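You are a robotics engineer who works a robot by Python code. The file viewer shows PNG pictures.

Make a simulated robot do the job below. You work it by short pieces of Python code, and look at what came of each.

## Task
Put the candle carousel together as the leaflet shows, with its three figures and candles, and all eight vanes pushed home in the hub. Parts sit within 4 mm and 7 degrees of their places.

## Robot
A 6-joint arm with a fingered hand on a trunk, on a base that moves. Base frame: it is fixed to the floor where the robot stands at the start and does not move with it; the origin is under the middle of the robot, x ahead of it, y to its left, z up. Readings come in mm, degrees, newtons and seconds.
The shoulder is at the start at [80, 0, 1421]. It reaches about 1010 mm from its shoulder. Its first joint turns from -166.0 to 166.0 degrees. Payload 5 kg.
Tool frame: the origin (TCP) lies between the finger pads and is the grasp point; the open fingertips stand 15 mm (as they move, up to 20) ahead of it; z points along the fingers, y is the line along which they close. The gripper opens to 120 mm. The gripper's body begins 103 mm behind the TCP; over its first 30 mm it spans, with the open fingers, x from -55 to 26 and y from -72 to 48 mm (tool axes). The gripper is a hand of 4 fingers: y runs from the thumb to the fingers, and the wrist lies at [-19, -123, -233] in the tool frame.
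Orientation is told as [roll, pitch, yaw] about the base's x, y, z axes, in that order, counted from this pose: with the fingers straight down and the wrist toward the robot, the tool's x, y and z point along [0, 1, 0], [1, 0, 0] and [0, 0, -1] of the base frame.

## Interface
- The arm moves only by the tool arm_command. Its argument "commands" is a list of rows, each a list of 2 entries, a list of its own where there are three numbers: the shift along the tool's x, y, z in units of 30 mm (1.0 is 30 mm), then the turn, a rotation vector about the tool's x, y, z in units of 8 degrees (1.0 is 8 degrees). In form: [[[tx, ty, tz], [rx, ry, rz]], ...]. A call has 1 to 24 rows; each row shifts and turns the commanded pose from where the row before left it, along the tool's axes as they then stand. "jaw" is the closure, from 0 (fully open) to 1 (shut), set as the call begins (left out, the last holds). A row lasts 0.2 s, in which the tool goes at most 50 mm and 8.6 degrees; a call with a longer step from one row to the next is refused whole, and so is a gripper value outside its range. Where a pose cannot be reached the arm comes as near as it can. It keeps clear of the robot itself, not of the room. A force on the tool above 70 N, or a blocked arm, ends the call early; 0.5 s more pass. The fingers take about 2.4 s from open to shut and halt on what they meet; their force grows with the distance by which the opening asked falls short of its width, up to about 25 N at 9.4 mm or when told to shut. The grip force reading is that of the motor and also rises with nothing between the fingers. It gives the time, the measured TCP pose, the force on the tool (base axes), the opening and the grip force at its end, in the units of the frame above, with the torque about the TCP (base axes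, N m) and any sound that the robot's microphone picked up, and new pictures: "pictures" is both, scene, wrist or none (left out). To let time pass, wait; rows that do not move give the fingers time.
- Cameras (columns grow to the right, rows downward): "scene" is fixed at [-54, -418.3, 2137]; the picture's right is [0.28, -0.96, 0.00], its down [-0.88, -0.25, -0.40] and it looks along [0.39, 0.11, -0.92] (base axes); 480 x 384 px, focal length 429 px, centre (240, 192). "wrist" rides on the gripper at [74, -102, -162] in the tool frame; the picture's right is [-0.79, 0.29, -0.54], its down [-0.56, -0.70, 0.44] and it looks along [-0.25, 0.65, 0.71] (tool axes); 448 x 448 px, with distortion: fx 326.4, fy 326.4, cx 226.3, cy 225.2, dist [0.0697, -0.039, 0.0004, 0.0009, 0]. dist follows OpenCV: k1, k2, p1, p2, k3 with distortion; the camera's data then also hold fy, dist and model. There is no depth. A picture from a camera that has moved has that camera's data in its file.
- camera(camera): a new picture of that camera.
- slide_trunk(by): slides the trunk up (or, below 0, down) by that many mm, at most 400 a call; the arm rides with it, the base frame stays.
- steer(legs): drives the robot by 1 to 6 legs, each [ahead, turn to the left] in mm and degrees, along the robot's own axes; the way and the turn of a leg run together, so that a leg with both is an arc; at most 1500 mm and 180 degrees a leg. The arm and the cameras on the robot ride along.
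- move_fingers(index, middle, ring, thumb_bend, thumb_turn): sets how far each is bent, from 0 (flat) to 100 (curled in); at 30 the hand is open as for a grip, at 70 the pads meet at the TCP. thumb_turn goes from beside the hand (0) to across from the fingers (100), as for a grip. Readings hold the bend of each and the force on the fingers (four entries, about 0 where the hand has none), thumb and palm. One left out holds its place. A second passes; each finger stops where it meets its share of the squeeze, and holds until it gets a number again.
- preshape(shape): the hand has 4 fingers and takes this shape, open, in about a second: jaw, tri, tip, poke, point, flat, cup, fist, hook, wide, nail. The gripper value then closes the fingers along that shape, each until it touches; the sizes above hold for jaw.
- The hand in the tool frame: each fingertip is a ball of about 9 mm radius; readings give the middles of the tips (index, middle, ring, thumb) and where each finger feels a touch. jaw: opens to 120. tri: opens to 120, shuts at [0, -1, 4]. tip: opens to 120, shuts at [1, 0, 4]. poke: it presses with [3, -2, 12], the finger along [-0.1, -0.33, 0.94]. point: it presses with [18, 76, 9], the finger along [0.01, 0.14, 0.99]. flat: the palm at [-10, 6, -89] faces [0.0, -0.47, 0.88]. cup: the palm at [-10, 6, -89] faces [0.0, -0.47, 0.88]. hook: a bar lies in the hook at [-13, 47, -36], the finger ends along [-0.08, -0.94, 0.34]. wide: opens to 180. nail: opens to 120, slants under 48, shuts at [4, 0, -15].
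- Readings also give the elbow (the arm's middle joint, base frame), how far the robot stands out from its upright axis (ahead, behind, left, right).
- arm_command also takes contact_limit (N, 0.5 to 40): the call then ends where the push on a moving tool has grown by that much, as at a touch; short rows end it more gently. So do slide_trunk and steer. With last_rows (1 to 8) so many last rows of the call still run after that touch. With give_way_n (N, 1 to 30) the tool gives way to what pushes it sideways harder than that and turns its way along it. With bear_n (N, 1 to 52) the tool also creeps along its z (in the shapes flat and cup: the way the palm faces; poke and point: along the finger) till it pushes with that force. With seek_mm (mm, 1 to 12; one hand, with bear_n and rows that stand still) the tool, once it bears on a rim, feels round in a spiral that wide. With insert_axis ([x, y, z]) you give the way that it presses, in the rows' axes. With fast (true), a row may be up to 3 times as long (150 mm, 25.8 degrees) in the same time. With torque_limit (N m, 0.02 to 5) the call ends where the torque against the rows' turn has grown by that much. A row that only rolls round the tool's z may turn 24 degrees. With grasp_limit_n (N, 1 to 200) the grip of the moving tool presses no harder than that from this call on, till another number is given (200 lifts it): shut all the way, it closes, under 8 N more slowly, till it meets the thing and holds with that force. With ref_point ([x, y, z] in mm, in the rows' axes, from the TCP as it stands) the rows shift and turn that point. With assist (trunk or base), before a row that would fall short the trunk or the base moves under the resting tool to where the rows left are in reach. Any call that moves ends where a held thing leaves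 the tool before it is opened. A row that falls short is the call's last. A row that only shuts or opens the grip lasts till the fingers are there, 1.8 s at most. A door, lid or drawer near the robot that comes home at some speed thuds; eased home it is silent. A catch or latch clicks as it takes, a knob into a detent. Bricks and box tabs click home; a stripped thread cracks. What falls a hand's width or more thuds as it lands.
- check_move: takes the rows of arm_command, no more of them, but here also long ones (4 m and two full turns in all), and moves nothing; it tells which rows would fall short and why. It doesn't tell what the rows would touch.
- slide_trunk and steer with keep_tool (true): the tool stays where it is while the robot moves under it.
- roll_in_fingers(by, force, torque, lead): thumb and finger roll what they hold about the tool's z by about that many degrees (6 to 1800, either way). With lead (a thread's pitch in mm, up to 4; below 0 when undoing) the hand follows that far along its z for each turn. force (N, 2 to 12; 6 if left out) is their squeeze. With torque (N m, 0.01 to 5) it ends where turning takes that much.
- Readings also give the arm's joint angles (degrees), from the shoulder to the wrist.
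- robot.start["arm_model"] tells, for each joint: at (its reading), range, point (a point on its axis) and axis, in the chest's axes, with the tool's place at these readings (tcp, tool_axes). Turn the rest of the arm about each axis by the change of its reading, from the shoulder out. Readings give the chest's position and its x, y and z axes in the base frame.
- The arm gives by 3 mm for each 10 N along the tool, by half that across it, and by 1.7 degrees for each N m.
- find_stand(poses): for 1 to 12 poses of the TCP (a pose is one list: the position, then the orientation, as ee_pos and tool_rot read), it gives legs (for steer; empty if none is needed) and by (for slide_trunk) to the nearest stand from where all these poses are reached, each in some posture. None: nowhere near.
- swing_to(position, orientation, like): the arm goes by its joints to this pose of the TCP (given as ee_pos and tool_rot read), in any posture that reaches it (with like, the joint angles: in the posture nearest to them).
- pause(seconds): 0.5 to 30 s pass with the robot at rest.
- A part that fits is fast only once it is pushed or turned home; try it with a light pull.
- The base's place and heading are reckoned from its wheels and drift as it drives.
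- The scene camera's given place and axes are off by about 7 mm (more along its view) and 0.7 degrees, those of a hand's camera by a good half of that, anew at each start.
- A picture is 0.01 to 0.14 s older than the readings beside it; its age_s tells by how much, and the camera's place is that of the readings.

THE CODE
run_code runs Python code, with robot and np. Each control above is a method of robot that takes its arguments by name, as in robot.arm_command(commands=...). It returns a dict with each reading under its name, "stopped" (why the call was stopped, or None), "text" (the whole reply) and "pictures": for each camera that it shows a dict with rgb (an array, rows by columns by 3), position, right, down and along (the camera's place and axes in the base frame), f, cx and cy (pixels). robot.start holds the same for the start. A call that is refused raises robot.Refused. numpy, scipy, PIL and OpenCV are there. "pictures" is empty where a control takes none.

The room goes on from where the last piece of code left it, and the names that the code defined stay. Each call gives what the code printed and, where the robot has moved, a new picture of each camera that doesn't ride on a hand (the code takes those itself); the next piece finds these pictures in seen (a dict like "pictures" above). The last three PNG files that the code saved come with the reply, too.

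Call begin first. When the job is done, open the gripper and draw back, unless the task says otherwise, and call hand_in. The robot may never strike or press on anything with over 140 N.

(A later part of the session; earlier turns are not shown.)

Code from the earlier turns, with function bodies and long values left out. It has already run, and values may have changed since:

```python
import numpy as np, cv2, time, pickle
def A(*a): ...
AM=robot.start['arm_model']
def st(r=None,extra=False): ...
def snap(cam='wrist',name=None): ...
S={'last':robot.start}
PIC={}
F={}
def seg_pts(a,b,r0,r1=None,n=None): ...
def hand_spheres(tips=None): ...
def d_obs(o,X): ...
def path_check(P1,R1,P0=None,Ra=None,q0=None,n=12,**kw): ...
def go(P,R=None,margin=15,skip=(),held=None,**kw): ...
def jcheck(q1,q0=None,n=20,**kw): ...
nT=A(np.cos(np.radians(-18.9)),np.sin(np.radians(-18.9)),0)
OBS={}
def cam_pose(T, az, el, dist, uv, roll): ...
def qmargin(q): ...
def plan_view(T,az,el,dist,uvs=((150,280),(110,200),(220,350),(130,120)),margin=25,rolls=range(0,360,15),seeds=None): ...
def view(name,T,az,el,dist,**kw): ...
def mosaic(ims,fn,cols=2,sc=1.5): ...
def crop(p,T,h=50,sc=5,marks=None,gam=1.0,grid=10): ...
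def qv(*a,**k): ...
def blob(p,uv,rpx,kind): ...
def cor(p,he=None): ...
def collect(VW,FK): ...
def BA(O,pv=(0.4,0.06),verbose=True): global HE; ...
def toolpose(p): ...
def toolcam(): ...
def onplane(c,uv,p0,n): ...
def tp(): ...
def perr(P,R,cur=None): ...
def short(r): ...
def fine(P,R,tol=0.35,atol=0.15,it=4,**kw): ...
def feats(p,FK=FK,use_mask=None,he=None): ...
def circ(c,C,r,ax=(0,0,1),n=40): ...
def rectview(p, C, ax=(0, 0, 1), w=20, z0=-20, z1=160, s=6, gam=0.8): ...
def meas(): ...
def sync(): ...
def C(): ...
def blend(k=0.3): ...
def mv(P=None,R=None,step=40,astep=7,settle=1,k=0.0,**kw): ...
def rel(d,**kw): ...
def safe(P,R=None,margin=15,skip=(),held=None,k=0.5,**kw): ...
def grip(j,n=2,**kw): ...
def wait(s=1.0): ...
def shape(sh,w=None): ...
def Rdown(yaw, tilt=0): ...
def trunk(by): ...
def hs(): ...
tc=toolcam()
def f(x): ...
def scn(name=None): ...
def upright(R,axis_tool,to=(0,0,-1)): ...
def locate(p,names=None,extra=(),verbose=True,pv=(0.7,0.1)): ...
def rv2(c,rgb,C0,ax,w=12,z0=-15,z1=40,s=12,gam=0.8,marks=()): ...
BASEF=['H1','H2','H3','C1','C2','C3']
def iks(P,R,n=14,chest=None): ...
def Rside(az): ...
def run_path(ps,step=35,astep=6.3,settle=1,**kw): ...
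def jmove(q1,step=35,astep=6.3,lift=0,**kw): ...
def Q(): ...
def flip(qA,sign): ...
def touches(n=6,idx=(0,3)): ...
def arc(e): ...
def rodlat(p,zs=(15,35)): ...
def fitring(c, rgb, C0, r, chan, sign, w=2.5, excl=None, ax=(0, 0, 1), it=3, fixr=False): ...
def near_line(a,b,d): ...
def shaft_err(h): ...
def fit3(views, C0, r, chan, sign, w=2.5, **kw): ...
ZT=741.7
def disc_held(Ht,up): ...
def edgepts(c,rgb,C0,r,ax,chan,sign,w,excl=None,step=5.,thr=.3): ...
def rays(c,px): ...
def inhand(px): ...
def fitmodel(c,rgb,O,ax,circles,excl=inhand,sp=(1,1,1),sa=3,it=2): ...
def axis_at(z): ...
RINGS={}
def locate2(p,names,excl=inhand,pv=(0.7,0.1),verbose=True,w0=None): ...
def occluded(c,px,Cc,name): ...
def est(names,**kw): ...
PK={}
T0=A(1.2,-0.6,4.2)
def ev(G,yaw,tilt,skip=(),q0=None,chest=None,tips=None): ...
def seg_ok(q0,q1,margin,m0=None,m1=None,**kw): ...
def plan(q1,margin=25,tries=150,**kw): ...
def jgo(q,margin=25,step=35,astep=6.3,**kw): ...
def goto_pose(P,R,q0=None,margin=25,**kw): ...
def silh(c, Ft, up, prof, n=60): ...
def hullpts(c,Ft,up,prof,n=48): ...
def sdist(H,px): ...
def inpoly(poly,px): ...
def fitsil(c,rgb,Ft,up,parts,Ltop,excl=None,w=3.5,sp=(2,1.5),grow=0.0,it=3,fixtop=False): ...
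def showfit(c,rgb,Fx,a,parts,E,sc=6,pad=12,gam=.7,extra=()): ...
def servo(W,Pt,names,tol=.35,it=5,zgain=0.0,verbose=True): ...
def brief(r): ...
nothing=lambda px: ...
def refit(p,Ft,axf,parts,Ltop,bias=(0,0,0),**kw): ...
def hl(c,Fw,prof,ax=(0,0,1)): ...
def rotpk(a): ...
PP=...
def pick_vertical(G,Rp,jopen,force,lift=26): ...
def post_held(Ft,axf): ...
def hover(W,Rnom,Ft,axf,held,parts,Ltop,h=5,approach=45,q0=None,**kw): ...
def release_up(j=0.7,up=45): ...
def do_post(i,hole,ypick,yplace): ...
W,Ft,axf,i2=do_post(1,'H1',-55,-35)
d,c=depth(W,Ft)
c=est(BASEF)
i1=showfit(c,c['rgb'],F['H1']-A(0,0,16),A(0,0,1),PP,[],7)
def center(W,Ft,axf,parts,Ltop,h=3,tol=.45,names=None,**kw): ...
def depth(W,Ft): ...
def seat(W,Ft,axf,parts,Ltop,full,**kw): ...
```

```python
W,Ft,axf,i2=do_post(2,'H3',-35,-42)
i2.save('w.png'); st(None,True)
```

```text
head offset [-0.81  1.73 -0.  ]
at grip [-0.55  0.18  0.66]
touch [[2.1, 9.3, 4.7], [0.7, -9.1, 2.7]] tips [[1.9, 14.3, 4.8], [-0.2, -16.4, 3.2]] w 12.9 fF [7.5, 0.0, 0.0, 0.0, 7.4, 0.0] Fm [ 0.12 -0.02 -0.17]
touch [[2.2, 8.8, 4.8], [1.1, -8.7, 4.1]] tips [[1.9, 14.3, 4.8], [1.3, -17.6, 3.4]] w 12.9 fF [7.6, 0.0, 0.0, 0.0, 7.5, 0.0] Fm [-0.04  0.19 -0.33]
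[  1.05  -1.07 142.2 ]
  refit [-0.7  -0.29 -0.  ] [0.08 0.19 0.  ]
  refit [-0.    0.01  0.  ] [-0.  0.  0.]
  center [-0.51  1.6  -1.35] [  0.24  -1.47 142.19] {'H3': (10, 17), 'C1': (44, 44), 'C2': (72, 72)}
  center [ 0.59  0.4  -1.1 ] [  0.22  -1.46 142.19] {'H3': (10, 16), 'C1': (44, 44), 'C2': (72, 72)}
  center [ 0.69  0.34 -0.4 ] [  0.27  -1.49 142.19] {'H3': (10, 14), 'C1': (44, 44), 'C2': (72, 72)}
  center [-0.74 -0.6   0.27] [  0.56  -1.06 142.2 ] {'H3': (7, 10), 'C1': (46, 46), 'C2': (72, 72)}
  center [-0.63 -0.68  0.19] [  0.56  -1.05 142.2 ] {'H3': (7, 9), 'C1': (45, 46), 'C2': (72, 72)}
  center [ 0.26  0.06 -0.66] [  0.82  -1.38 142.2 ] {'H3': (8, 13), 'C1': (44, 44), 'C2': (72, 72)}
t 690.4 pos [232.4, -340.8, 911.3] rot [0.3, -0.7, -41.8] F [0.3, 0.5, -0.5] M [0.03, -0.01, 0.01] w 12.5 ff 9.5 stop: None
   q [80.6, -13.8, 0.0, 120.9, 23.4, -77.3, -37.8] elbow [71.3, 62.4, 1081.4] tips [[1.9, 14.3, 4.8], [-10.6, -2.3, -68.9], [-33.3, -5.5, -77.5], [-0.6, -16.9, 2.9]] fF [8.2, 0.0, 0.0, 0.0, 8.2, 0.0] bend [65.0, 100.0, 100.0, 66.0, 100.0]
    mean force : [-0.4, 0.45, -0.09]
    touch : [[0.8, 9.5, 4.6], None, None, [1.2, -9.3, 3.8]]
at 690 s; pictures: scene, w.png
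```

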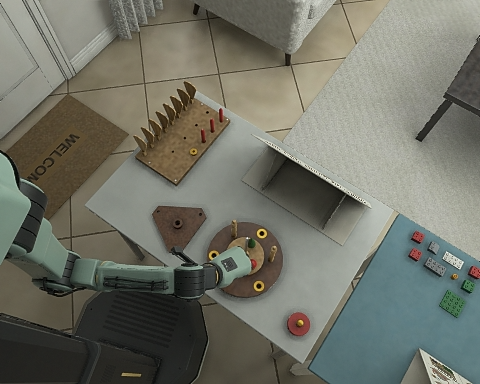

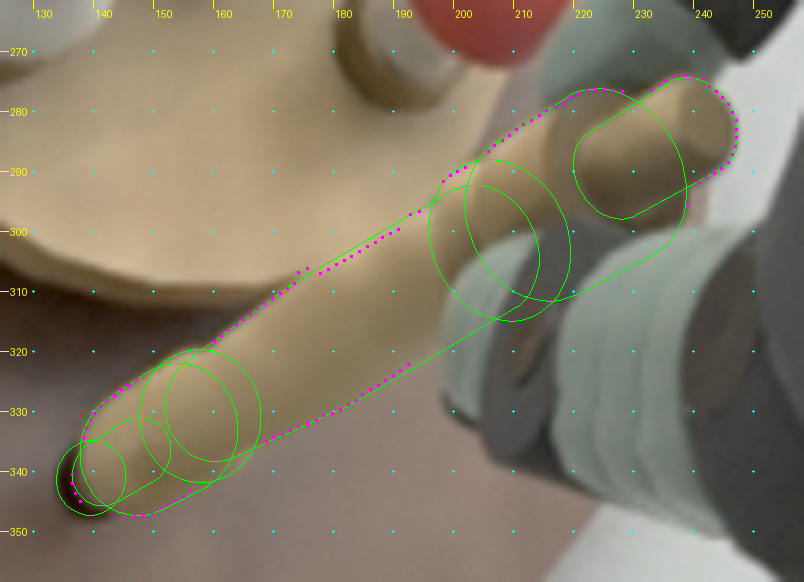

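```python
d,c=seat(W,Ft,axf,PP,138,16)
assert d[2]<-14
release_up(); OBS['P3']=('cyl',F['H3'],9,766,912.5); wait(.5); c=est(BASEF); PIC['p3done']=c
showfit(c,c['rgb'],F['H3']-A(0,0,16),A(0,0,1),PP,[],7).save('w.png')
CAND=[A(697.3,-101.7,762.3)+nT*54*i for i in range(3)]; print(CAND)
for i in range(3): [ev(CAND[i]+A(0,0,62),y,0,('cand%d'%(i+1),)) for y in (-20,-45,-70)]
for h,ys in dict(C1=(-108,-90,-70,40),C2=(11,-10,30,-120),C3=(-48,-30,-65)).items():
    print(h); [ev(F[h]+A(0,0,62),y,0) for y in ys]
mosaic([rectview(PIC['g0'],CAND[i],z0=-15,z1=100,s=7,w=15) for i in range(3)]+[rectview(PIC['m0'],CAND[2],z0=-15,z1=100,s=7,w=15)],'t.png',cols=4,sc=1)
```

```text
center [ 0.26  0.05 -0.65] [  0.83  -1.39 142.2 ] {'H3': (9, 14), 'C1': (44, 44), 'C2': (72, 72)}
  foot rel. rim [-0.01 -0.53 -8.8 ] by readings [ 0.84  0.22 -8.52]
t 695.4 pos [234.0, -341.2, 893.4] rot [0.3, -0.7, -41.8] F [-0.7, 1.0, 1.3] M [-0.01, 0.02, -0.03] w 12.8 ff 8.8 stop: stopped in row 10: the force on the tool changed by as much as was asked; the commanded pose now lies on the row's line, as far along as the tool got
    touch : [[1.3, 8.3, 4.8], None, None, [0.5, -8.7, 3.6]]
    stopped in row 10 : the force on the tool changed by as much as was asked; the commanded pose now lies on the row's line, as far along as the tool got
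touch [[1.0, 7.6, 4.7], [1.2, -9.2, 3.8]] tips [[1.9, 14.3, 4.8], [-0.6, -16.9, 2.9]] w 12.8 fF [8.6, 0.1, 0.0, 0.1, 8.7, 0.0] Fm [0.08 0.01 1.07]
  foot rel. rim [  0.57  -0.09 -16.26] by readings [  1.18  -0.92 -15.36]
[array([ 697.3, -101.7,  762.3]), array([ 748.39, -119.19,  762.3 ]), array([ 799.48, -136.68,  762.3 ])]
-20 0 [  9.18  18.13   0.    70.1   -8.24 -52.02  13.77] 0.0 [(-3.0, 'cand2', 'f0'), (47.7, 'cand3', 'f0'), (51.5, 'rack', 'f0')]
-45 0 [  3.4   20.7    0.    66.23 -27.32 -60.52  49.6 ] 0.0 [(4.6, 'cand2', 'f0'), (51.5, 'rack', 'f0'), (51.6, 'cand3', 'f0')]
-70 0 [ -0.55  27.83   0.    54.78 -36.52 -72.46  78.72] 0.0 [(21.1, 'cand2', 'f0'), (51.5, 'rack', 'f0'), (57.3, 'v5', 'th')]
-20 0 [ 10.12  27.62   0.    55.14  -8.19 -46.46  13.57] 0.0 [(-3.8, 'cand1', 'th'), (-3.7, 'cand3', 'f0'), (51.5, 'rack', 'f0')]
-45 0 [  4.85  30.59   0.    50.08 -28.54 -54.31  51.56] 0.0 [(3.9, 'cand3', 'f0'), (8.5, 'cand1', 'th'), (51.5, 'rack', 'f0')]
-70 0 [  1.15  41.05   0.    30.84 -39.06 -62.96  84.4 ] 0.0 [(20.4, 'cand3', 'f0'), (25.3, 'cand1', 'th'), (51.5, 'rack', 'f0')]
-20 0 [ 10.9   41.52   0.    29.91  -9.52 -35.16  15.09] 0.0 [(-3.9, 'cand2', 'th'), (46.2, 'cand1', 'th'), (51.5, 'rack', 'f0')]
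-45 0 [  6.08  50.25   0.    11.93 -37.81 -37.97  64.23] 1.7 [(8.4, 'cand2', 'th'), (51.5, 'rack', 'f0'), (54.7, 'cand1', 'th')]
-70 0 [  3.01  51.27   0.    11.93 -42.53 -52.53  90.01] 27.8 [(25.2, 'cand2', 'th'), (51.5, 'rack', 'f0'), (54.9, 'v7', 'th')]
C1
-108 0 [ 38.48   9.28   0.    83.21 -34.94 -79.89  71.92] 0.0 [(11.7, 'tree', 'f2'), (14.5, 'P2', 'palm'), (38.1, 'shaft', 'palm')]
-90 0 [ 41.85   5.     0.    88.61 -28.6  -69.49  52.53] 0.0 [(16.1, 'P2', 'palm'), (17.5, 'tree', 'f2'), (25.2, 'P1', 'th')]
-70 0 [ 47.32   2.32   0.    91.81 -15.51 -60.24  26.29] 0.0 [(13.3, 'shaft', 'palm'), (15.9, 'P1', 'th'), (20.9, 'tree', 'th')]
40 0 [  63.17   27.08    0.     56.84   35.92  -92.97 -104.19] 0.0 [(15.9, 'P2', 'th'), (29.0, 'shaft', 'cam'), (29.3, 'tree', 'th')]
C2
11 0 [ 72.67  -7.71   0.   102.41  36.73 -89.97 -82.12] 0.0 [(14.7, 'P1', 'palm'), (15.2, 'snow', 'f2'), (38.4, 'shaft', 'palm')]
-10 0 [ 71.5  -13.99   0.   107.99  32.92 -76.66 -64.29] 0.0 [(7.5, 'snow', 'f2'), (25.6, 'P1', 'palm'), (33.2, 'shaft', 'palm')]
30 0 [  71.25   -2.09    0.     96.74   36.88 -100.47  -96.23] 0.0 [(16.2, 'P1', 'palm'), (21.0, 'snow', 'f2'), (25.0, 'P3', 'th')]
-120 0 [ 30.5  -11.64   0.   105.99 -37.07 -93.17  86.97] 0.0 [(9.9, 'snow', 'f0'), (27.2, 'P3', 'f1'), (30.8, 'disc', 'f0')]
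C3
-48 0 [ 80.46  -2.52   0.    97.19  21.09 -63.83 -36.6 ] 0.0 [(32.7, 'P3', 'th'), (38.1, 'P2', 'palm'), (40.8, 'mush', 'f0')]
-30 0 [ 84.02   1.84   0.    92.36  30.62 -72.9  -57.61] 0.0 [(30.5, 'mush', 'f0'), (31.0, 'P2', 'f0'), (39.2, 'disc', 'f0')]
-65 0 [ 75.36  -5.17   0.    99.93   7.29 -58.41 -12.15] 0.0 [(21.5, 'P3', 'th'), (37.1, 'mush', 'th'), (42.0, 'disc', 'th')]
at 708 s; pictures: scene, w.png, t.png
```

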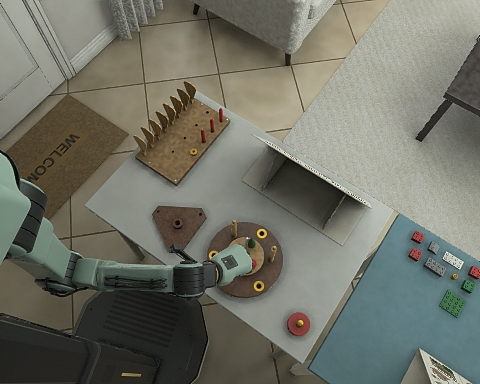

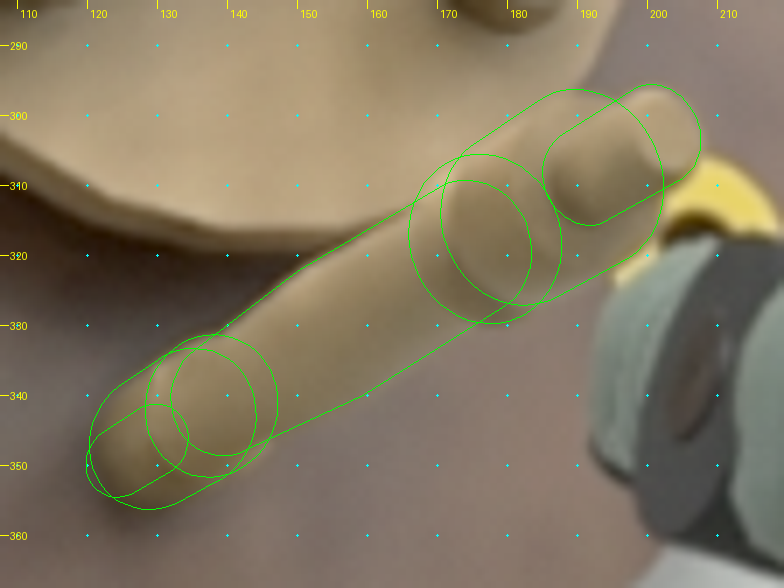

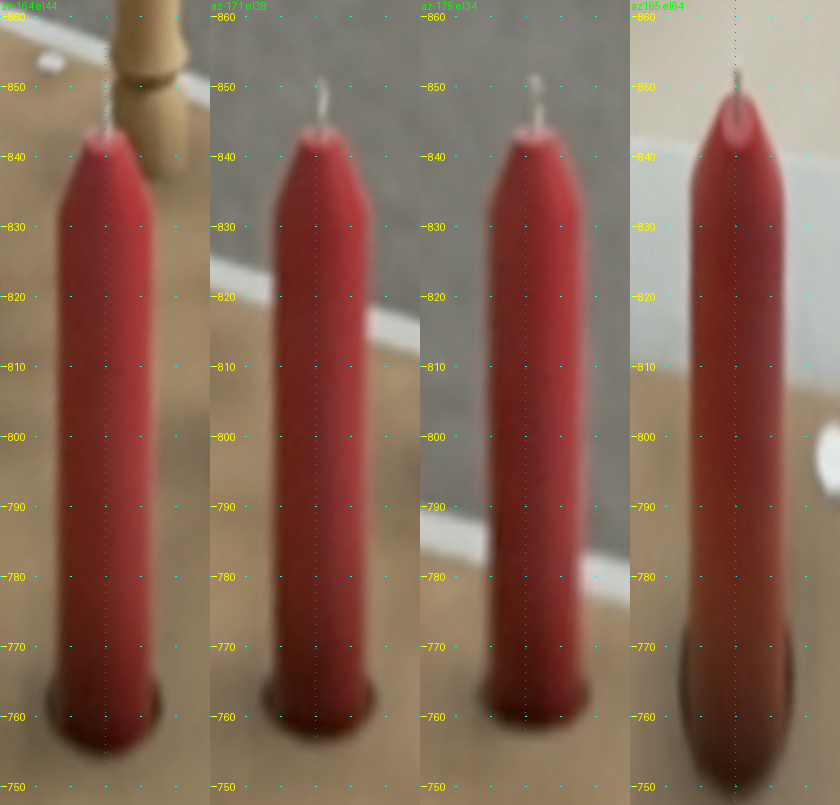

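```python
CAND=[A(697.3,-101.6,762.3),A(748.4,-120.0,762.3),A(799.6,-137.6,762.3)]
for i in range(3): OBS['cand%d'%(i+1)]=('cyl',CAND[i],7,ZT,846)
tipsF=[[1,23,5],[-11,-4,-56],[-33,-8,-66],[0,-25,3]]
for i in range(2): [ev(CAND[i]+A(0,0,62),y,-20,['cand%d'%(j+1) for j in range(i+1)]) for y in (35,55,-70)]
for h,ys in dict(C1=(-108,-95,-80),C2=(11,25,40)).items():
    print(h); [ev(F[h]+A(0,0,62),y,-20) for y in ys]
```

```text
35 -20 [ 14.2   17.52   0.    69.78  21.   -50.61 -63.98] 0.0 [(24.7, 'cand2', 'f2'), (51.0, 'v5', 'f0'), (51.6, 'rack', 'f0')]
55 -20 [ 18.6   22.11   0.    62.81  35.18 -60.22 -91.45] 0.0 [(30.4, 'cand2', 'f2'), (50.7, 'v5', 'f0'), (51.6, 'rack', 'f0')]
-70 -20 [ -2.88  50.19   0.    11.93 -42.99 -72.44  83.23] 12.7 [(10.4, 'cand2', 'f0'), (41.6, 'v5', 'th'), (51.6, 'rack', 'f0')]
35 -20 [ 14.75  27.17   0.    54.63  23.26 -45.72 -67.44] 0.0 [(24.4, 'cand3', 'f2'), (51.6, 'rack', 'f0'), (52.1, 'v7', 'f0')]
55 -20 [ 18.71  33.18   0.    44.26  38.09 -54.28 -96.87] 0.0 [(30.0, 'cand3', 'f2'), (51.6, 'rack', 'f0'), (52.5, 'v6', 'f0')]
-70 -20 [ -0.75  51.73   0.    11.93 -43.22 -68.49  81.33] 45.9 [(10.8, 'cand3', 'f0'), (42.9, 'v6', 'th'), (49.5, 'v7', 'th')]
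C1
-108 -20 [ 35.32  21.76   0.    64.15 -41.   -91.59  66.86] 0.0 [(0.7, 'strut0', 'cam'), (30.2, 'tree', 'f2'), (35.0, 'leaflet', 'cam')]
-95 -20 [ 35.13  16.6    0.    71.91 -41.3  -85.1   55.52] 0.0 [(30.0, 'strut0', 'cam'), (32.9, 'tree', 'f2'), (41.8, 'disc', 'th')]
-80 -20 [ 35.98  11.15   0.    79.52 -39.22 -76.46  41.87] 0.0 [(28.5, 'tree', 'th'), (33.8, 'P1', 'th'), (37.5, 'disc', 'th')]
C2
11 -20 [ 70.53 -19.13   0.   110.72  36.12 -70.25 -94.28] 0.0 [(33.1, 'snow', 'f2'), (36.8, 'P1', 'palm'), (44.6, 'disc', 'f0')]
25 -20 [  73.84  -14.93    0.    107.53   40.02  -81.77 -107.65] 0.0 [(34.8, 'snow', 'th'), (41.9, 'disc', 'th'), (43.0, 'P1', 'f2')]
40 -20 [  75.05   -9.99    0.    103.32   41.42  -92.92 -119.44] 0.0 [(28.4, 'snow', 'th'), (33.7, 'P3', 'th'), (37.6, 'disc', 'th')]
at 708 s; pictures: none, as the robot has not moved
```

```python
def cand_parts(L): return [[(0,6.6),(0.4,6.85),(L-11,6.85),(L,2.7)]]
LC=96.0
Rp=Rdown(50,-20); G=CAND[0]+A(0,0,62)
goto_pose(G-Rp@T0+A(0,0,45),Rp,q0=[18,20,0,63,35,-60,-91]); wait(.5); c=cor(snap()); S['cmd']=meas()
Fw,aw,E=fitsil(c,c['rgb'],CAND[0],(0,0,1),cand_parts(81),62,sp=(1,2)); G2=Fw+aw*62; print('offset',G2-G); i0=showfit(c,c['rgb'],Fw,aw,cand_parts(81),E,5)
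assert np.linalg.norm(G2-G)<3; G=(G+G2)/2
p0,p1,T=pick_vertical(G,Rp,0.72,8,lift=32); del OBS['cand1']
up=Rp.T@A(0,0,1); Ft=T0-up*(LC-19); CP=cand_parts(LC)
F1,a1,E1=fitsil(tc,p1['rgb'],Ft,up,CP,LC-19,w=4,sp=(4,1)); print(Ft,F1,np.degrees(a1-up))
mosaic([i0,showfit(tc,p1['rgb'],F1,a1,CP,E1,6)],'w.png',sc=1)
```

```text
offset [-0.5  1.3 -0. ]
at grip [-1.4  -0.17  0.39]
touch [[1.7, 5.0, 6.0], [1.0, -9.3, 2.9]] tips [[2.9, 10.5, 4.8], [0.0, -16.9, 3.3]] w 8.4 fF [7.5, 0.0, 0.0, 0.0, 7.0, 0.0] Fm [0.33 0.33 0.06]
touch [[1.6, 4.6, 5.4], [1.6, -8.9, 3.1]] tips [[2.9, 10.5, 4.8], [0.7, -17.3, 3.2]] w 9.4 fF [7.0, 0.1, 0.1, 0.1, 7.0, 0.0] Fm [ 0.06  0.14 -0.17]
[27.54 -0.6  76.56] [28.54 -6.54 76.19] [-0.06  2.63  0.09]
at 729 s; pictures: scene, w.png
```

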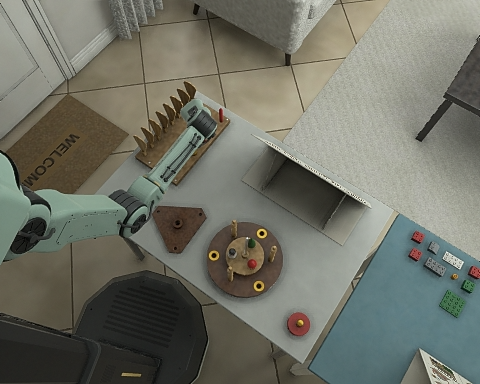

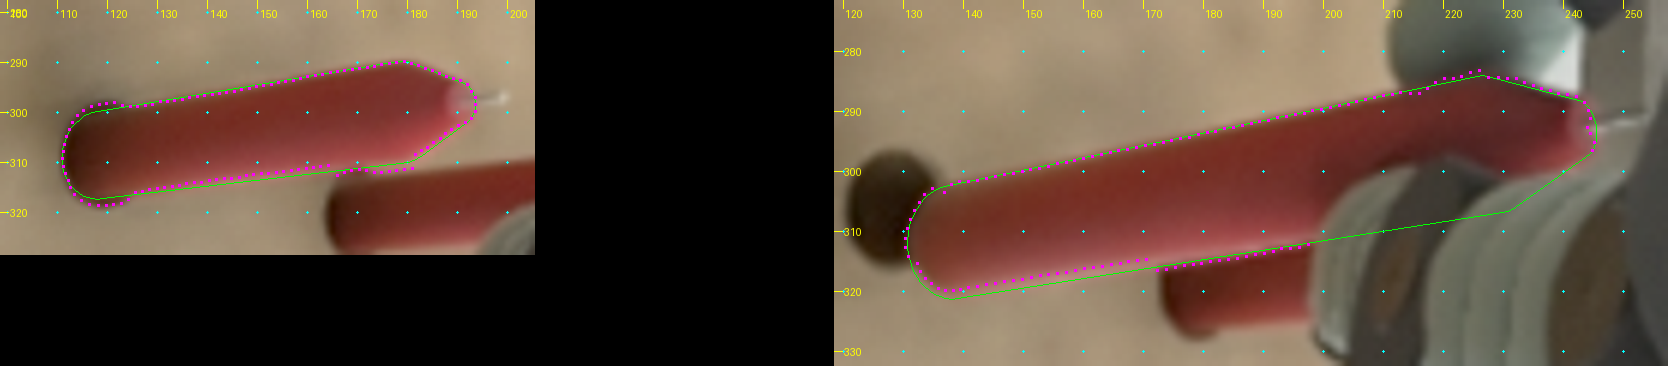

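```python
LC=97.0; CP=cand_parts(LC); LT=LC-19
def cand_held(Ft,axf): return seg_pts(Ft+axf*7,Ft+axf*(LC-3),7)
Ft,axf,E1=fitsil(tc,p1['rgb'],F1-a1,a1,CP,LT,sp=(4,1)); held=cand_held(Ft,axf)
safe(C()[0]+A(0,0,20),held=held,margin=2,step=12)
W=F['C1']; Ft,axf=hover(W,Rdown(-90,-20),Ft,axf,held,CP,LT,q0=[35,15,0,73,-41,-83,52])
c,Ft,axf,E1,e=center(W,Ft,axf,CP,LT)
i1=showfit(tc,c['rgb'],Ft,axf,CP,E1,6,pad=22,extra=[circ(c,W,8.1)])
r=rel((0,0,-11+e[2]),step=1.2,contact_limit=2); d,c=depth(W,Ft)
if d[2]<-4: r=rel((0,0,-16),step=1.2,contact_limit=3); touches(2); d,c=depth(W,Ft)
mosaic([i1,showfit(tc,c['rgb'],Ft,axf,CP,[],6,pad=22,extra=[circ(c,W,8.1)])],'w.png',cols=1,sc=1)
```

```text
refit [-0.01  1.55  0.07] [-0.68 -1.13  0.21]
  refit [-0.02  0.01  0.01] [-0.02  0.02  0.01]
  center [ 0.8   2.29 -0.93] [27.96 -4.24 77.56] {'C1': (59, 59)}
  center [-1.03  0.73 -0.88] [28.44 -2.65 77.42] {'C1': (59, 59)}
  center [0.08 0.87 0.39] [28.44 -2.67 77.42] {'C1': (59, 59)}
  center [ 0.09 -0.16 -0.02] [28.34 -2.56 77.45] {'C1': (58, 59)}
  foot rel. rim [-0.28 -0.54 -8.3 ] by readings [ 1.72  0.12 -5.87]
t 748.8 pos [410.9, -398.9, 833.0] rot [-20.1, -1.0, -90.1] F [0.5, 0.1, 0.4] M [-0.01, 0.04, -0.01] w 7.8 ff 7.9 stop: stopped in row 11: the force on the tool changed by as much as was asked; the commanded pose now lies on the row's line, as far along as the tool got
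    touch : [[1.3, 4.1, 4.8], None, None, [0.1, -9.6, 3.6]]
    stopped in row 11 : the force on the tool changed by as much as was asked; the commanded pose now lies on the row's line, as far along as the tool got
touch [[0.8, 3.7, 4.8], [-0.6, -10.2, 2.8]] tips [[1.9, 11.2, 5.5], [0.1, -16.9, 4.6]] w 7.7 fF [7.5, 0.0, 0.0, 0.1, 7.6, 0.0] Fm [ 0.06 -0.41  0.97]
  foot rel. rim [ -0.81   0.39 -17.58] by readings [  0.68   0.66 -16.32]
at 750 s; pictures: scene, w.png
```

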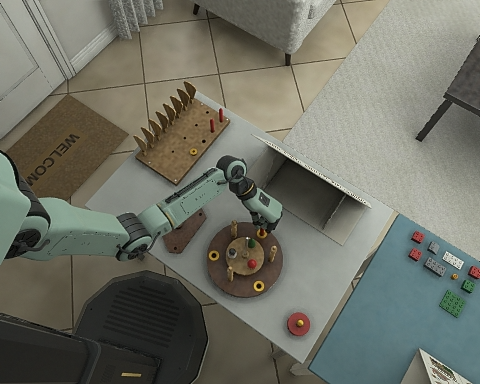

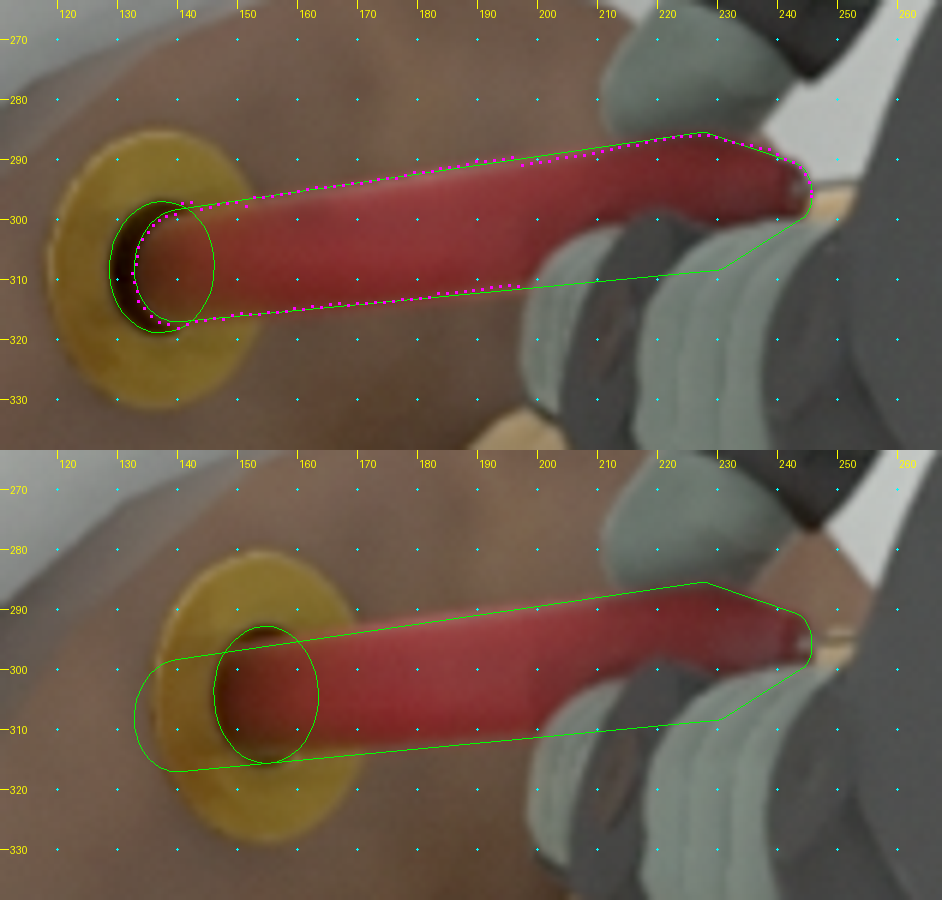

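```python
release_up(0.72,40); OBS['K1']=('cyl',F['C1'],7,766,855); wait(.5); c=est(BASEF); PIC['k1']=c
i0=showfit(c,c['rgb'],F['C1']-A(0,0,17),A(0,0,1),CP,[],5,pad=20)
def do_cand(i,cup,ypick,yplace,tilt,q0=None,q1=None):
    Rp=Rdown(ypick,tilt); G=CAND[i]+A(0,0,62)
    goto_pose(G-Rp@T0+A(0,0,45),Rp,q0=q0); wait(.5); c=cor(snap()); S['cmd']=meas()
    Fw,aw,E=fitsil(c,c['rgb'],CAND[i],(0,0,1),cand_parts(81),62,sp=(1,2)); G2=Fw+aw*62; print('offset',G2-G)
    assert np.linalg.norm(G2-G)<3; G=(G+G2)/2
    p0,p1,T=pick_vertical(G,Rp,0.72,8,lift=32); del OBS['cand%d'%(i+1)]
    up=Rp.T@A(0,0,1); Ft,axf,E1=fitsil(tc,p1['rgb'],T0-up*LT+A(0,-2,0),up,CP,LT,w=4,sp=(4,1)); held=cand_held(Ft,axf)
    safe(C()[0]+A(0,0,20),held=held,margin=2,step=12)
    W=F[cup]; Ft,axf=hover(W,Rdown(yplace,tilt),Ft,axf,held,CP,LT,q0=q1)
    c,Ft,axf,E1,e=center(W,Ft,axf,CP,LT)
    i1=showfit(tc,c['rgb'],Ft,axf,CP,E1,5,pad=22,extra=[circ(c,W,8.1)])
    r=rel((0,0,-11+e[2]),step=1.2,contact_limit=2); d,c=depth(W,Ft)
    if d[2]<-4: r=rel((0,0,-14),step=1.2,contact_limit=3); touches(2); d,c=depth(W,Ft)
    return d,[i1,showfit(tc,c['rgb'],Ft,axf,CP,[],5,pad=22,extra=[circ(c,W,8.1)])]
d,ims=do_cand(1,'C2',50,35,-20,[18,30,0,48,35,-52,-91],[75,-11,0,104,41,-90,-116])
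mosaic([i0]+ims,'w.png',cols=1,sc=1)
```

```text
offset [-0.28  1.96 -0.  ]
at grip [-1.11  1.15  1.09]
touch [[0.7, 5.0, 6.5], [-2.3, -8.6, 4.3]] tips [[1.7, 11.3, 4.9], [-0.5, -17.1, 2.8]] w 8.3 fF [7.6, 0.0, 0.1, 0.0, 7.1, 0.1] Fm [0.1  0.24 0.13]
touch [[0.9, 4.8, 5.0], [-1.2, -8.8, 3.6]] tips [[1.7, 11.3, 4.9], [-0.5, -17.1, 2.8]] w 9.5 fF [7.0, 0.0, 0.0, 0.0, 7.1, 0.0] Fm [-0.08  0.24 -0.07]
  refit [ 0.82 -0.42 -0.32] [-0.7   0.11  0.27]
  refit [ 0.    0.01 -0.  ] [-0.02 -0.    0.01]
  center [-1.42  0.17 -1.74] [26.89 -4.17 77.91] {'C2': (59, 59)}
  center [-0.71 -0.22  0.02] [26.9  -4.15 77.91] {'C2': (57, 57)}
  center [ 0.68 -0.1  -1.5 ] [26.89 -4.08 77.91] {'C2': (57, 57)}
  center [0.22 0.17 0.23] [26.93 -4.09 77.9 ] {'C2': (57, 57)}
  foot rel. rim [ 0.86 -0.06 -6.97] by readings [ 0.67  0.41 -6.93]
t 794.3 pos [294.0, -262.3, 833.1] rot [-20.9, -1.7, 35.1] F [0.4, -0.4, 1.6] M [-0.01, 0.02, 0.0] w 8.5 ff 7.6 stop: stopped in row 11: the force on the tool changed by as much as was asked; the commanded pose now lies on the row's line, as far along as the tool got
    touch : [[0.9, 3.7, 4.5], None, None, [-0.5, -9.3, 4.0]]
    stopped in row 11 : the force on the tool changed by as much as was asked; the commanded pose now lies on the row's line, as far along as the tool got
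touch [[1.0, 3.6, 5.4], [-1.1, -8.6, 3.5]] tips [[2.2, 10.8, 4.5], [0.5, -17.0, 2.5]] w 8.5 fF [7.9, 0.1, 0.0, 0.1, 7.4, 0.0] Fm [ 0.12 -0.21  1.34]
  foot rel. rim [  0.79  -0.19 -17.18] by readings [  0.81   0.37 -16.79]
at 795 s; pictures: scene, w.png
```

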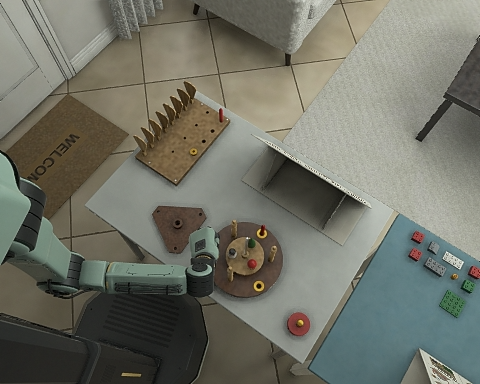

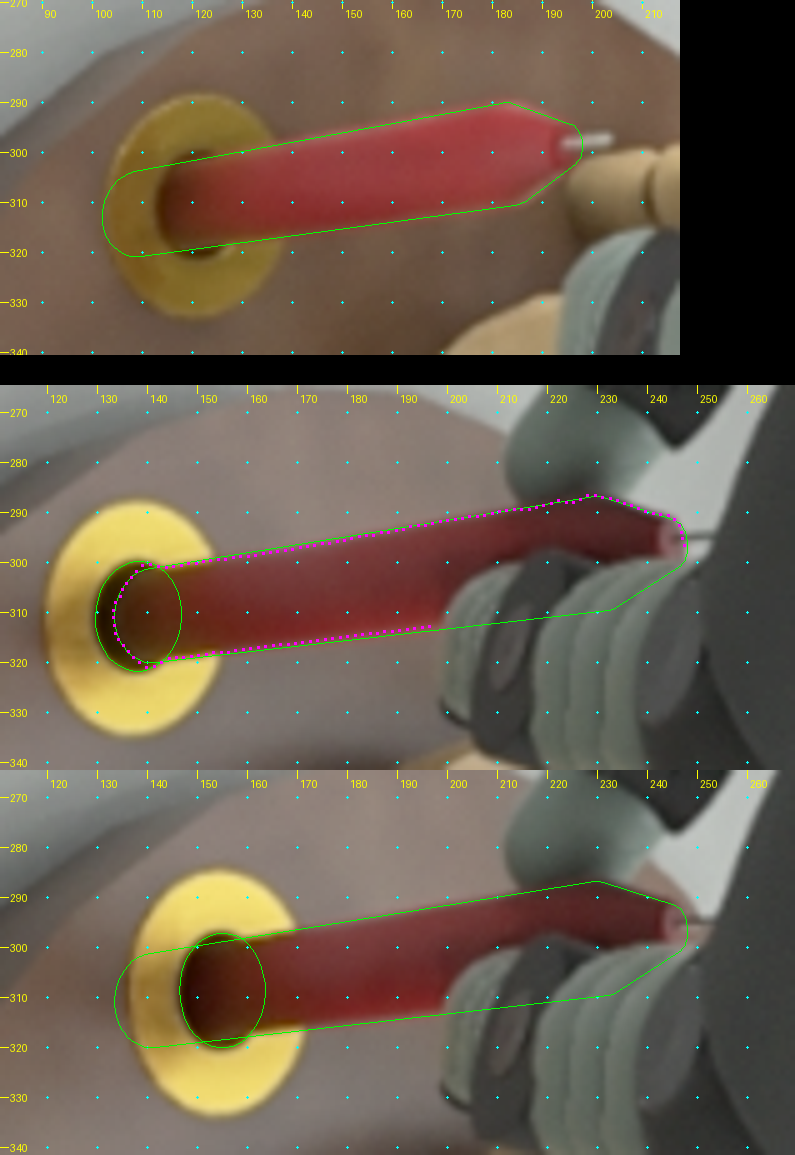

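```python
release_up(0.72,40); OBS['K2']=('cyl',F['C2'],7,766,855); wait(.5); c=est(BASEF); PIC['k2']=c
i0=showfit(c,c['rgb'],F['C2']-A(0,0,17),A(0,0,1),CP,[],5,pad=20)
d,ims=do_cand(2,'C3',-15,-45,0,[11,41,0,30,-5,-35,10])
mosaic([i0]+ims,'w.png',cols=1,sc=1)
```

```text
offset [ 1.4   0.86 -0.01]
at grip [ 0.24 -0.39 -0.36]
touch [[1.7, 7.0, 5.0], [1.1, -7.1, 4.0]] tips [[2.2, 12.4, 4.6], [0.1, -15.1, 4.7]] w 6.7 fF [8.0, 0.0, 0.0, 0.0, 7.7, 0.0] Fm [ 0.16 -0.04  0.01]
touch [[1.5, 7.2, 5.0], [1.4, -6.4, 4.4]] tips [[2.2, 12.4, 4.6], [0.1, -15.1, 4.7]] w 6.6 fF [7.6, 0.0, 0.0, 0.1, 7.6, 0.0] Fm [ 0.09 -0.2  -0.05]
  refit [-0.96  0.91  0.03] [ 0.25 -0.55 -0.01]
  refit [-0.01  0.    0.  ] [ 0. -0. -0.]
  center [ 0.47  0.37 -2.02] [ 2.17 -1.9  82.23] {'C3': (59, 59)}
  center [-0.77 -0.71 -0.36] [ 2.07 -1.88 82.23] {'C3': (59, 59)}
  center [ 0.13 -0.21  0.04] [ 2.13 -1.92 82.23] {'C3': (59, 59)}
  foot rel. rim [-0.27 -0.59 -7.8 ] by readings [ 0.36 -0.26 -7.44]
t 840.5 pos [235.5, -437.1, 832.3] rot [0.3, -1.3, -45.4] F [-0.5, 0.1, 0.2] M [0.05, 0.03, 0.0] w 9.9 ff 6.9 stop: stopped in row 11: the force on the tool changed by as much as was asked; the commanded pose now lies on the row's line, as far along as the tool got
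    touch : [[1.9, 7.2, 4.6], None, None, [2.3, -7.1, 3.6]]
    stopped in row 11 : the force on the tool changed by as much as was asked; the commanded pose now lies on the row's line, as far along as the tool got
touch [[3.0, 7.4, 5.1], [1.4, -7.2, 4.4]] tips [[1.7, 13.7, 4.8], [1.0, -15.7, 4.2]] w 7.9 fF [4.2, 0.0, 0.1, 0.0, 4.2, 0.1] Fm [0.22 0.18 1.54]
  foot rel. rim [ -0.34  -0.86 -17.49] by readings [  0.13  -1.63 -16.76]
at 841 s; pictures: scene, w.png
```

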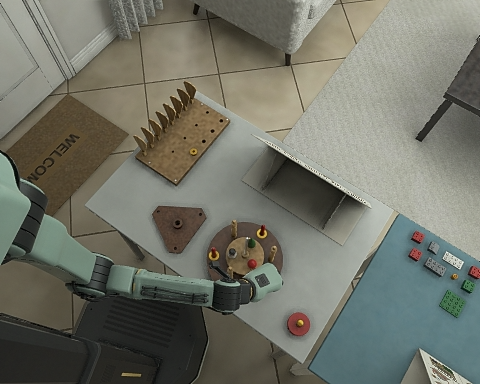

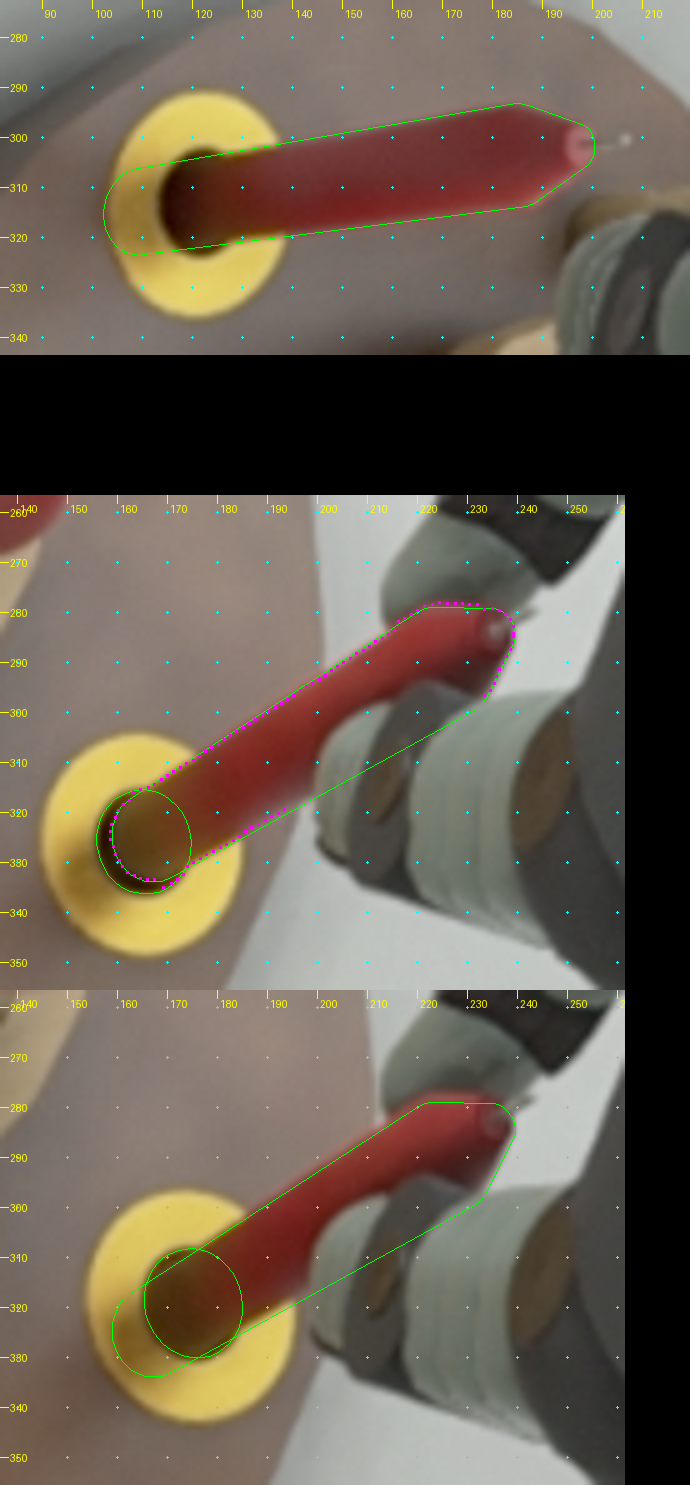

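```python
release_up(0.72,40); OBS['K3']=('cyl',F['C3'],7,766,855)
st()
import inspect,os
print(os.listdir('.'))
r=robot.camera(camera='wrist')
from PIL import Image
Image.fromarray(r['pictures']['wrist']['rgb']).resize((896,896),Image.BICUBIC).save('w.png')
```

```text
t 852.2 pos [236.8, -437.5, 871.2] rot [0.2, -1.3, -45.4] F [-0.6, -0.6, 0.2] M [0.01, -0.03, 0.02] w 28.2 ff 0.2 stop: None
['now.json', 'lib13.py', '.link', 'r1.png', 'w2.png', 'lib9.py', 't.png', 'lib3.py', '.new', 'lib12.py', 'lib4.py', '.mark', 'lib8.py', 'c.png', 's.png', 'lib11.py', 'w.png', '.shown', 'lib10.py', 'lib6.py', 'lib.py', 'lib14.py', 'lib2.py', 'printed.txt', 'lib5.py', 'w0.png', 'lib7.py', 'pics', 'r0.png']
at 852 s; pictures: scene, w.png
```

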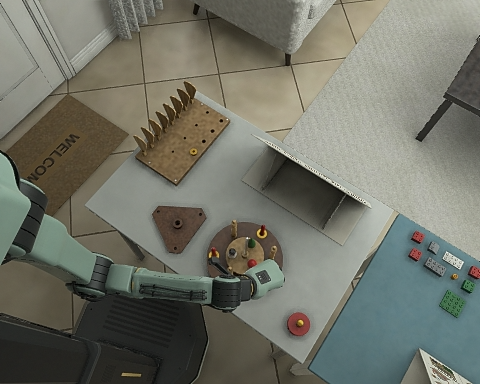

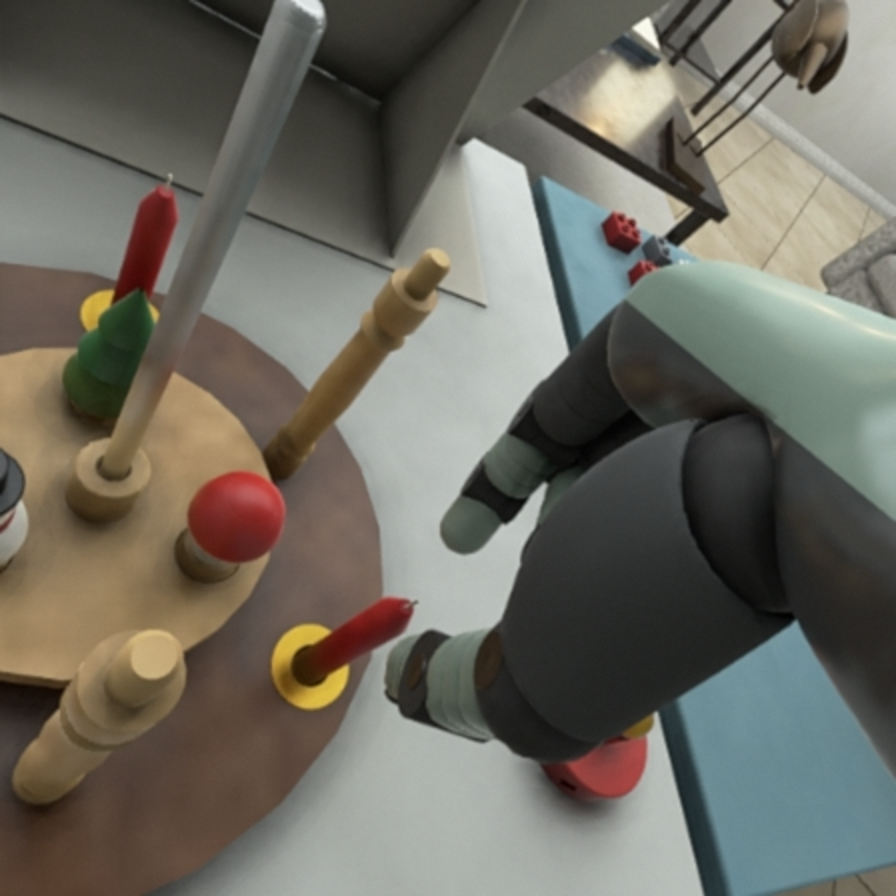

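```python
print(list(PIC.keys()))
print({k:(v[0],)+tuple(np.round(x,1) if not isinstance(x,str) else x for x in v[1:] if np.ndim(x)<2) for k,v in OBS.items()})
print(RINGS, BASEF)
print(AM['range'], Q())
mosaic([PIC['tr1'],PIC['c2'],PIC['l3'],PIC['n6']],'t.png',sc=1.5)
```

```text
['a_fist', 'a_tip', 'a_nail', 'a_flat', 's0', 'b0', 'l0', 'l1', 'l2', 'l3', 'c0', 'c1', 'c2', 'v1b', 'rk1', 'tr1', 'bs1', 'fg1', 'h_tip', 'h_tri', 'h_jaw', 'h_nail', 'rk2', 'sh0', 'sh1', 'sh2', 'sh3', 'sh4', 'sh5', 'sh6', 'sh7', 'sh8', 's_drop', 'd1', 'd2', 'd3', 'd4', 'd5', 'd6', 'd7', 'd8', 'd9', 'e0', 'e1', 'e2', 'e3', 'e5', 'e6', 'e7', 'f0', 'f1', 'g0', 'g1', 'g2', 'g3', 'g4', 'g5', 'i0', 'm0', 'm1', 'm2', 'm3', 'm4', 'm5', 'm6', 'n0', 'n1', 'n2', 'n3', 'n5', 'n6', 't0', 't1', 't3', 't6', 'p0', 'p2done', 'p1done', 'p3done', 'k1', 'k2']
{'table': ('box', array([ 490., -310.,  722.]), array([330., 460.,  20.])), 'leaflet': ('box', array([ 632.1, -512.8,  877.6]), array([213., 152.,   4.])), 'strut0': ('box', array([ 610.6, -372. ,  845. ]), array([ 50.,   4., 100.])), 'strut1': ('box', array([ 526.9, -611.4,  845. ]), array([ 50.,   4., 100.])), 'base': ('cyl', array([ 313.3, -366. ,  766. ]), np.int64(126), np.int64(742), np.int64(767)), 'bearing': ('cyl', array([ 314.5, -366.5,  778.4]), np.int64(14), np.int64(745), np.int64(779)), 'tri': ('cyl', array([ 367.4, -115.4,  766.2]), np.int64(102), np.int64(745), np.int64(753)), 'tris': ('cyl', array([ 367.4, -115.4,  766.2]), np.int64(16), np.int64(745), np.int64(767)), 'v1': ('box', array([574.4,  88.3, 812. ]), array([ 2., 30., 50.])), 'v2': ('box', array([614.2,  74.7, 812. ]), array([ 2., 30., 50.])), 'v3': ('box', array([653.9,  61.1, 812. ]), array([ 2., 30., 50.])), 'v4': ('box', array([693.6,  47.5, 812. ]), array([ 2., 30., 50.])), 'v5':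 ('box', array([733.4,  33.9, 812. ]), array([ 2., 30., 50.])), 'v6': ('box', array([773.1,  20.3, 812. ]), array([ 2., 30., 50.])), 'v7': ('box', array([812.8,   6.7, 812. ]), array([ 2., 30., 50.])), 'v8': ('box', array([852.6,  -6.9, 812. ]), array([ 2., 30., 50.])), 'rack': ('box', array([705., -15., 753.]), array([170., 110.,  10.])), 'hub': ('cyl', array([ 161.5, -584.5,  785.8]), np.int64(36), np.int64(742), np.int64(792)), 'blue': ('box', array([  280., -1150.,   725.]), array([330., 420.,  25.])), 'blueleaf': ('box', array([  -30., -1100.,   880.]), array([110., 260., 135.])), 'shaft': ('cyl', array([ 313.4, -366.4,  766.5]), np.float64(4.5), np.float64(741.7), np.int64(980)), 'disc': ('cyl', array([ 313.4, -366.4,  766.5]), np.int64(62), np.int64(782), np.int64(795)), 'discs': ('cyl', array([ 313.3, -366. ,  766. ]), np.int64(11), np.int64(782), np.int64(817)), 'mush': ('cyl', array([ 284.4, -395.7,  795.4]), np.float64(15.5), np.int64(795), np.int64(846)), 'snow': ('cyl', array([ 301.4, -326.6,  795.4]), np.int64(14), np.int64(795), np.int64(855)), 'tree': ('cyl', array([ 352.6, -375.9,  795.4]), np.int64(15), np.int64(795), np.int64(860)), 'P2': ('cyl', array([ 330.1, -448.8,  766.1]), np.int64(9), np.int64(766), np.float64(912.5)), 'P1': ('cyl', array([ 376.1, -310.8,  766.1]), np.int64(9), np.int64(766), np.float64(912.5)), 'P3': ('cyl', array([ 234.1, -339.7,  766.1]), np.int64(9), np.int64(766), np.float64(912.5)), 'K1': ('cyl', array([ 410. , -398.8,  766.9]), np.int64(7), np.int64(766), np.int64(855)), 'K2': ('cyl', array([ 292.9, -266.4,  766.9]), np.int64(7), np.int64(766), np.int64(855)), 'K3': ('cyl', array([ 237. , -433.9,  766.9]), np.int64(7), np.int64(766), np.int64(855))}
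{'C1': (array([ 410.05, -398.8 ,  766.9 ]), 17.0, (0, 1, -1), -1), 'C2': (array([ 292.9 , -266.45,  766.9 ]), 17.0, (0, 1, -1), -1), 'C3': (array([ 237. , -433.9,  766.9]), 17.0, (0, 1, -1), -1), 'H1': (array([ 376.1 , -310.85,  766.1 ]), 5.5, (1, 0, 0), 1), 'H2': (array([ 330.1 , -448.75,  766.1 ]), 5.5, (1, 0, 0), 1), 'H3': (array([ 234.1, -339.7,  766.1]), 5.5, (1, 0, 0), 1)} ['H1', 'H2', 'H3', 'C1', 'C2', 'C3']
[[-164.0, 164.0], [-66.0, 124.0], [0.0, 0.0], [2.0, 147.0], [-164.0, 164.0], [-115.0, 115.0], [-172.0, 172.0]] [ 81.8  -2.3   0.  102.8  23.2 -69.8 -38.4]
at 852 s; pictures: t.png
```

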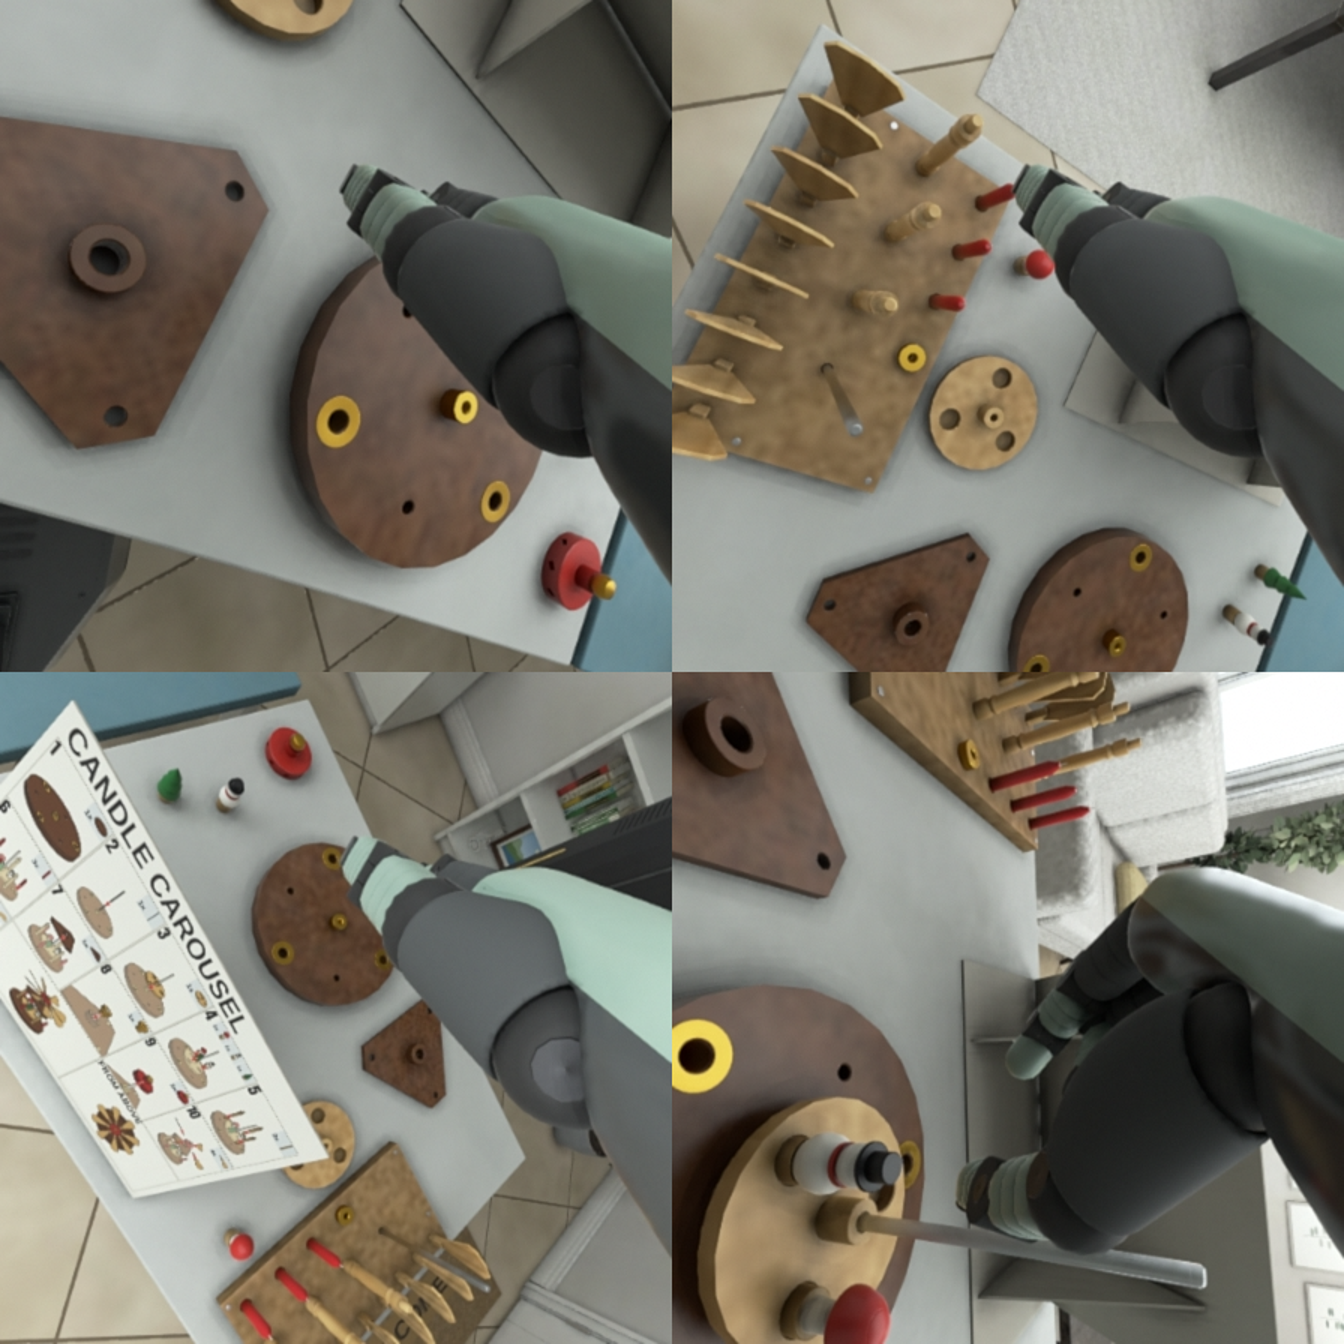

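```python
print(list(PK.keys()), T0)
mosaic([PIC['l0'],PIC['l1'],PIC['l2'],PIC['b0']],'t.png',sc=1.7)
```

```text
['A', 'B', 'C'] [ 1.2 -0.6  4.2]
at 852 s; pictures: t.png
```

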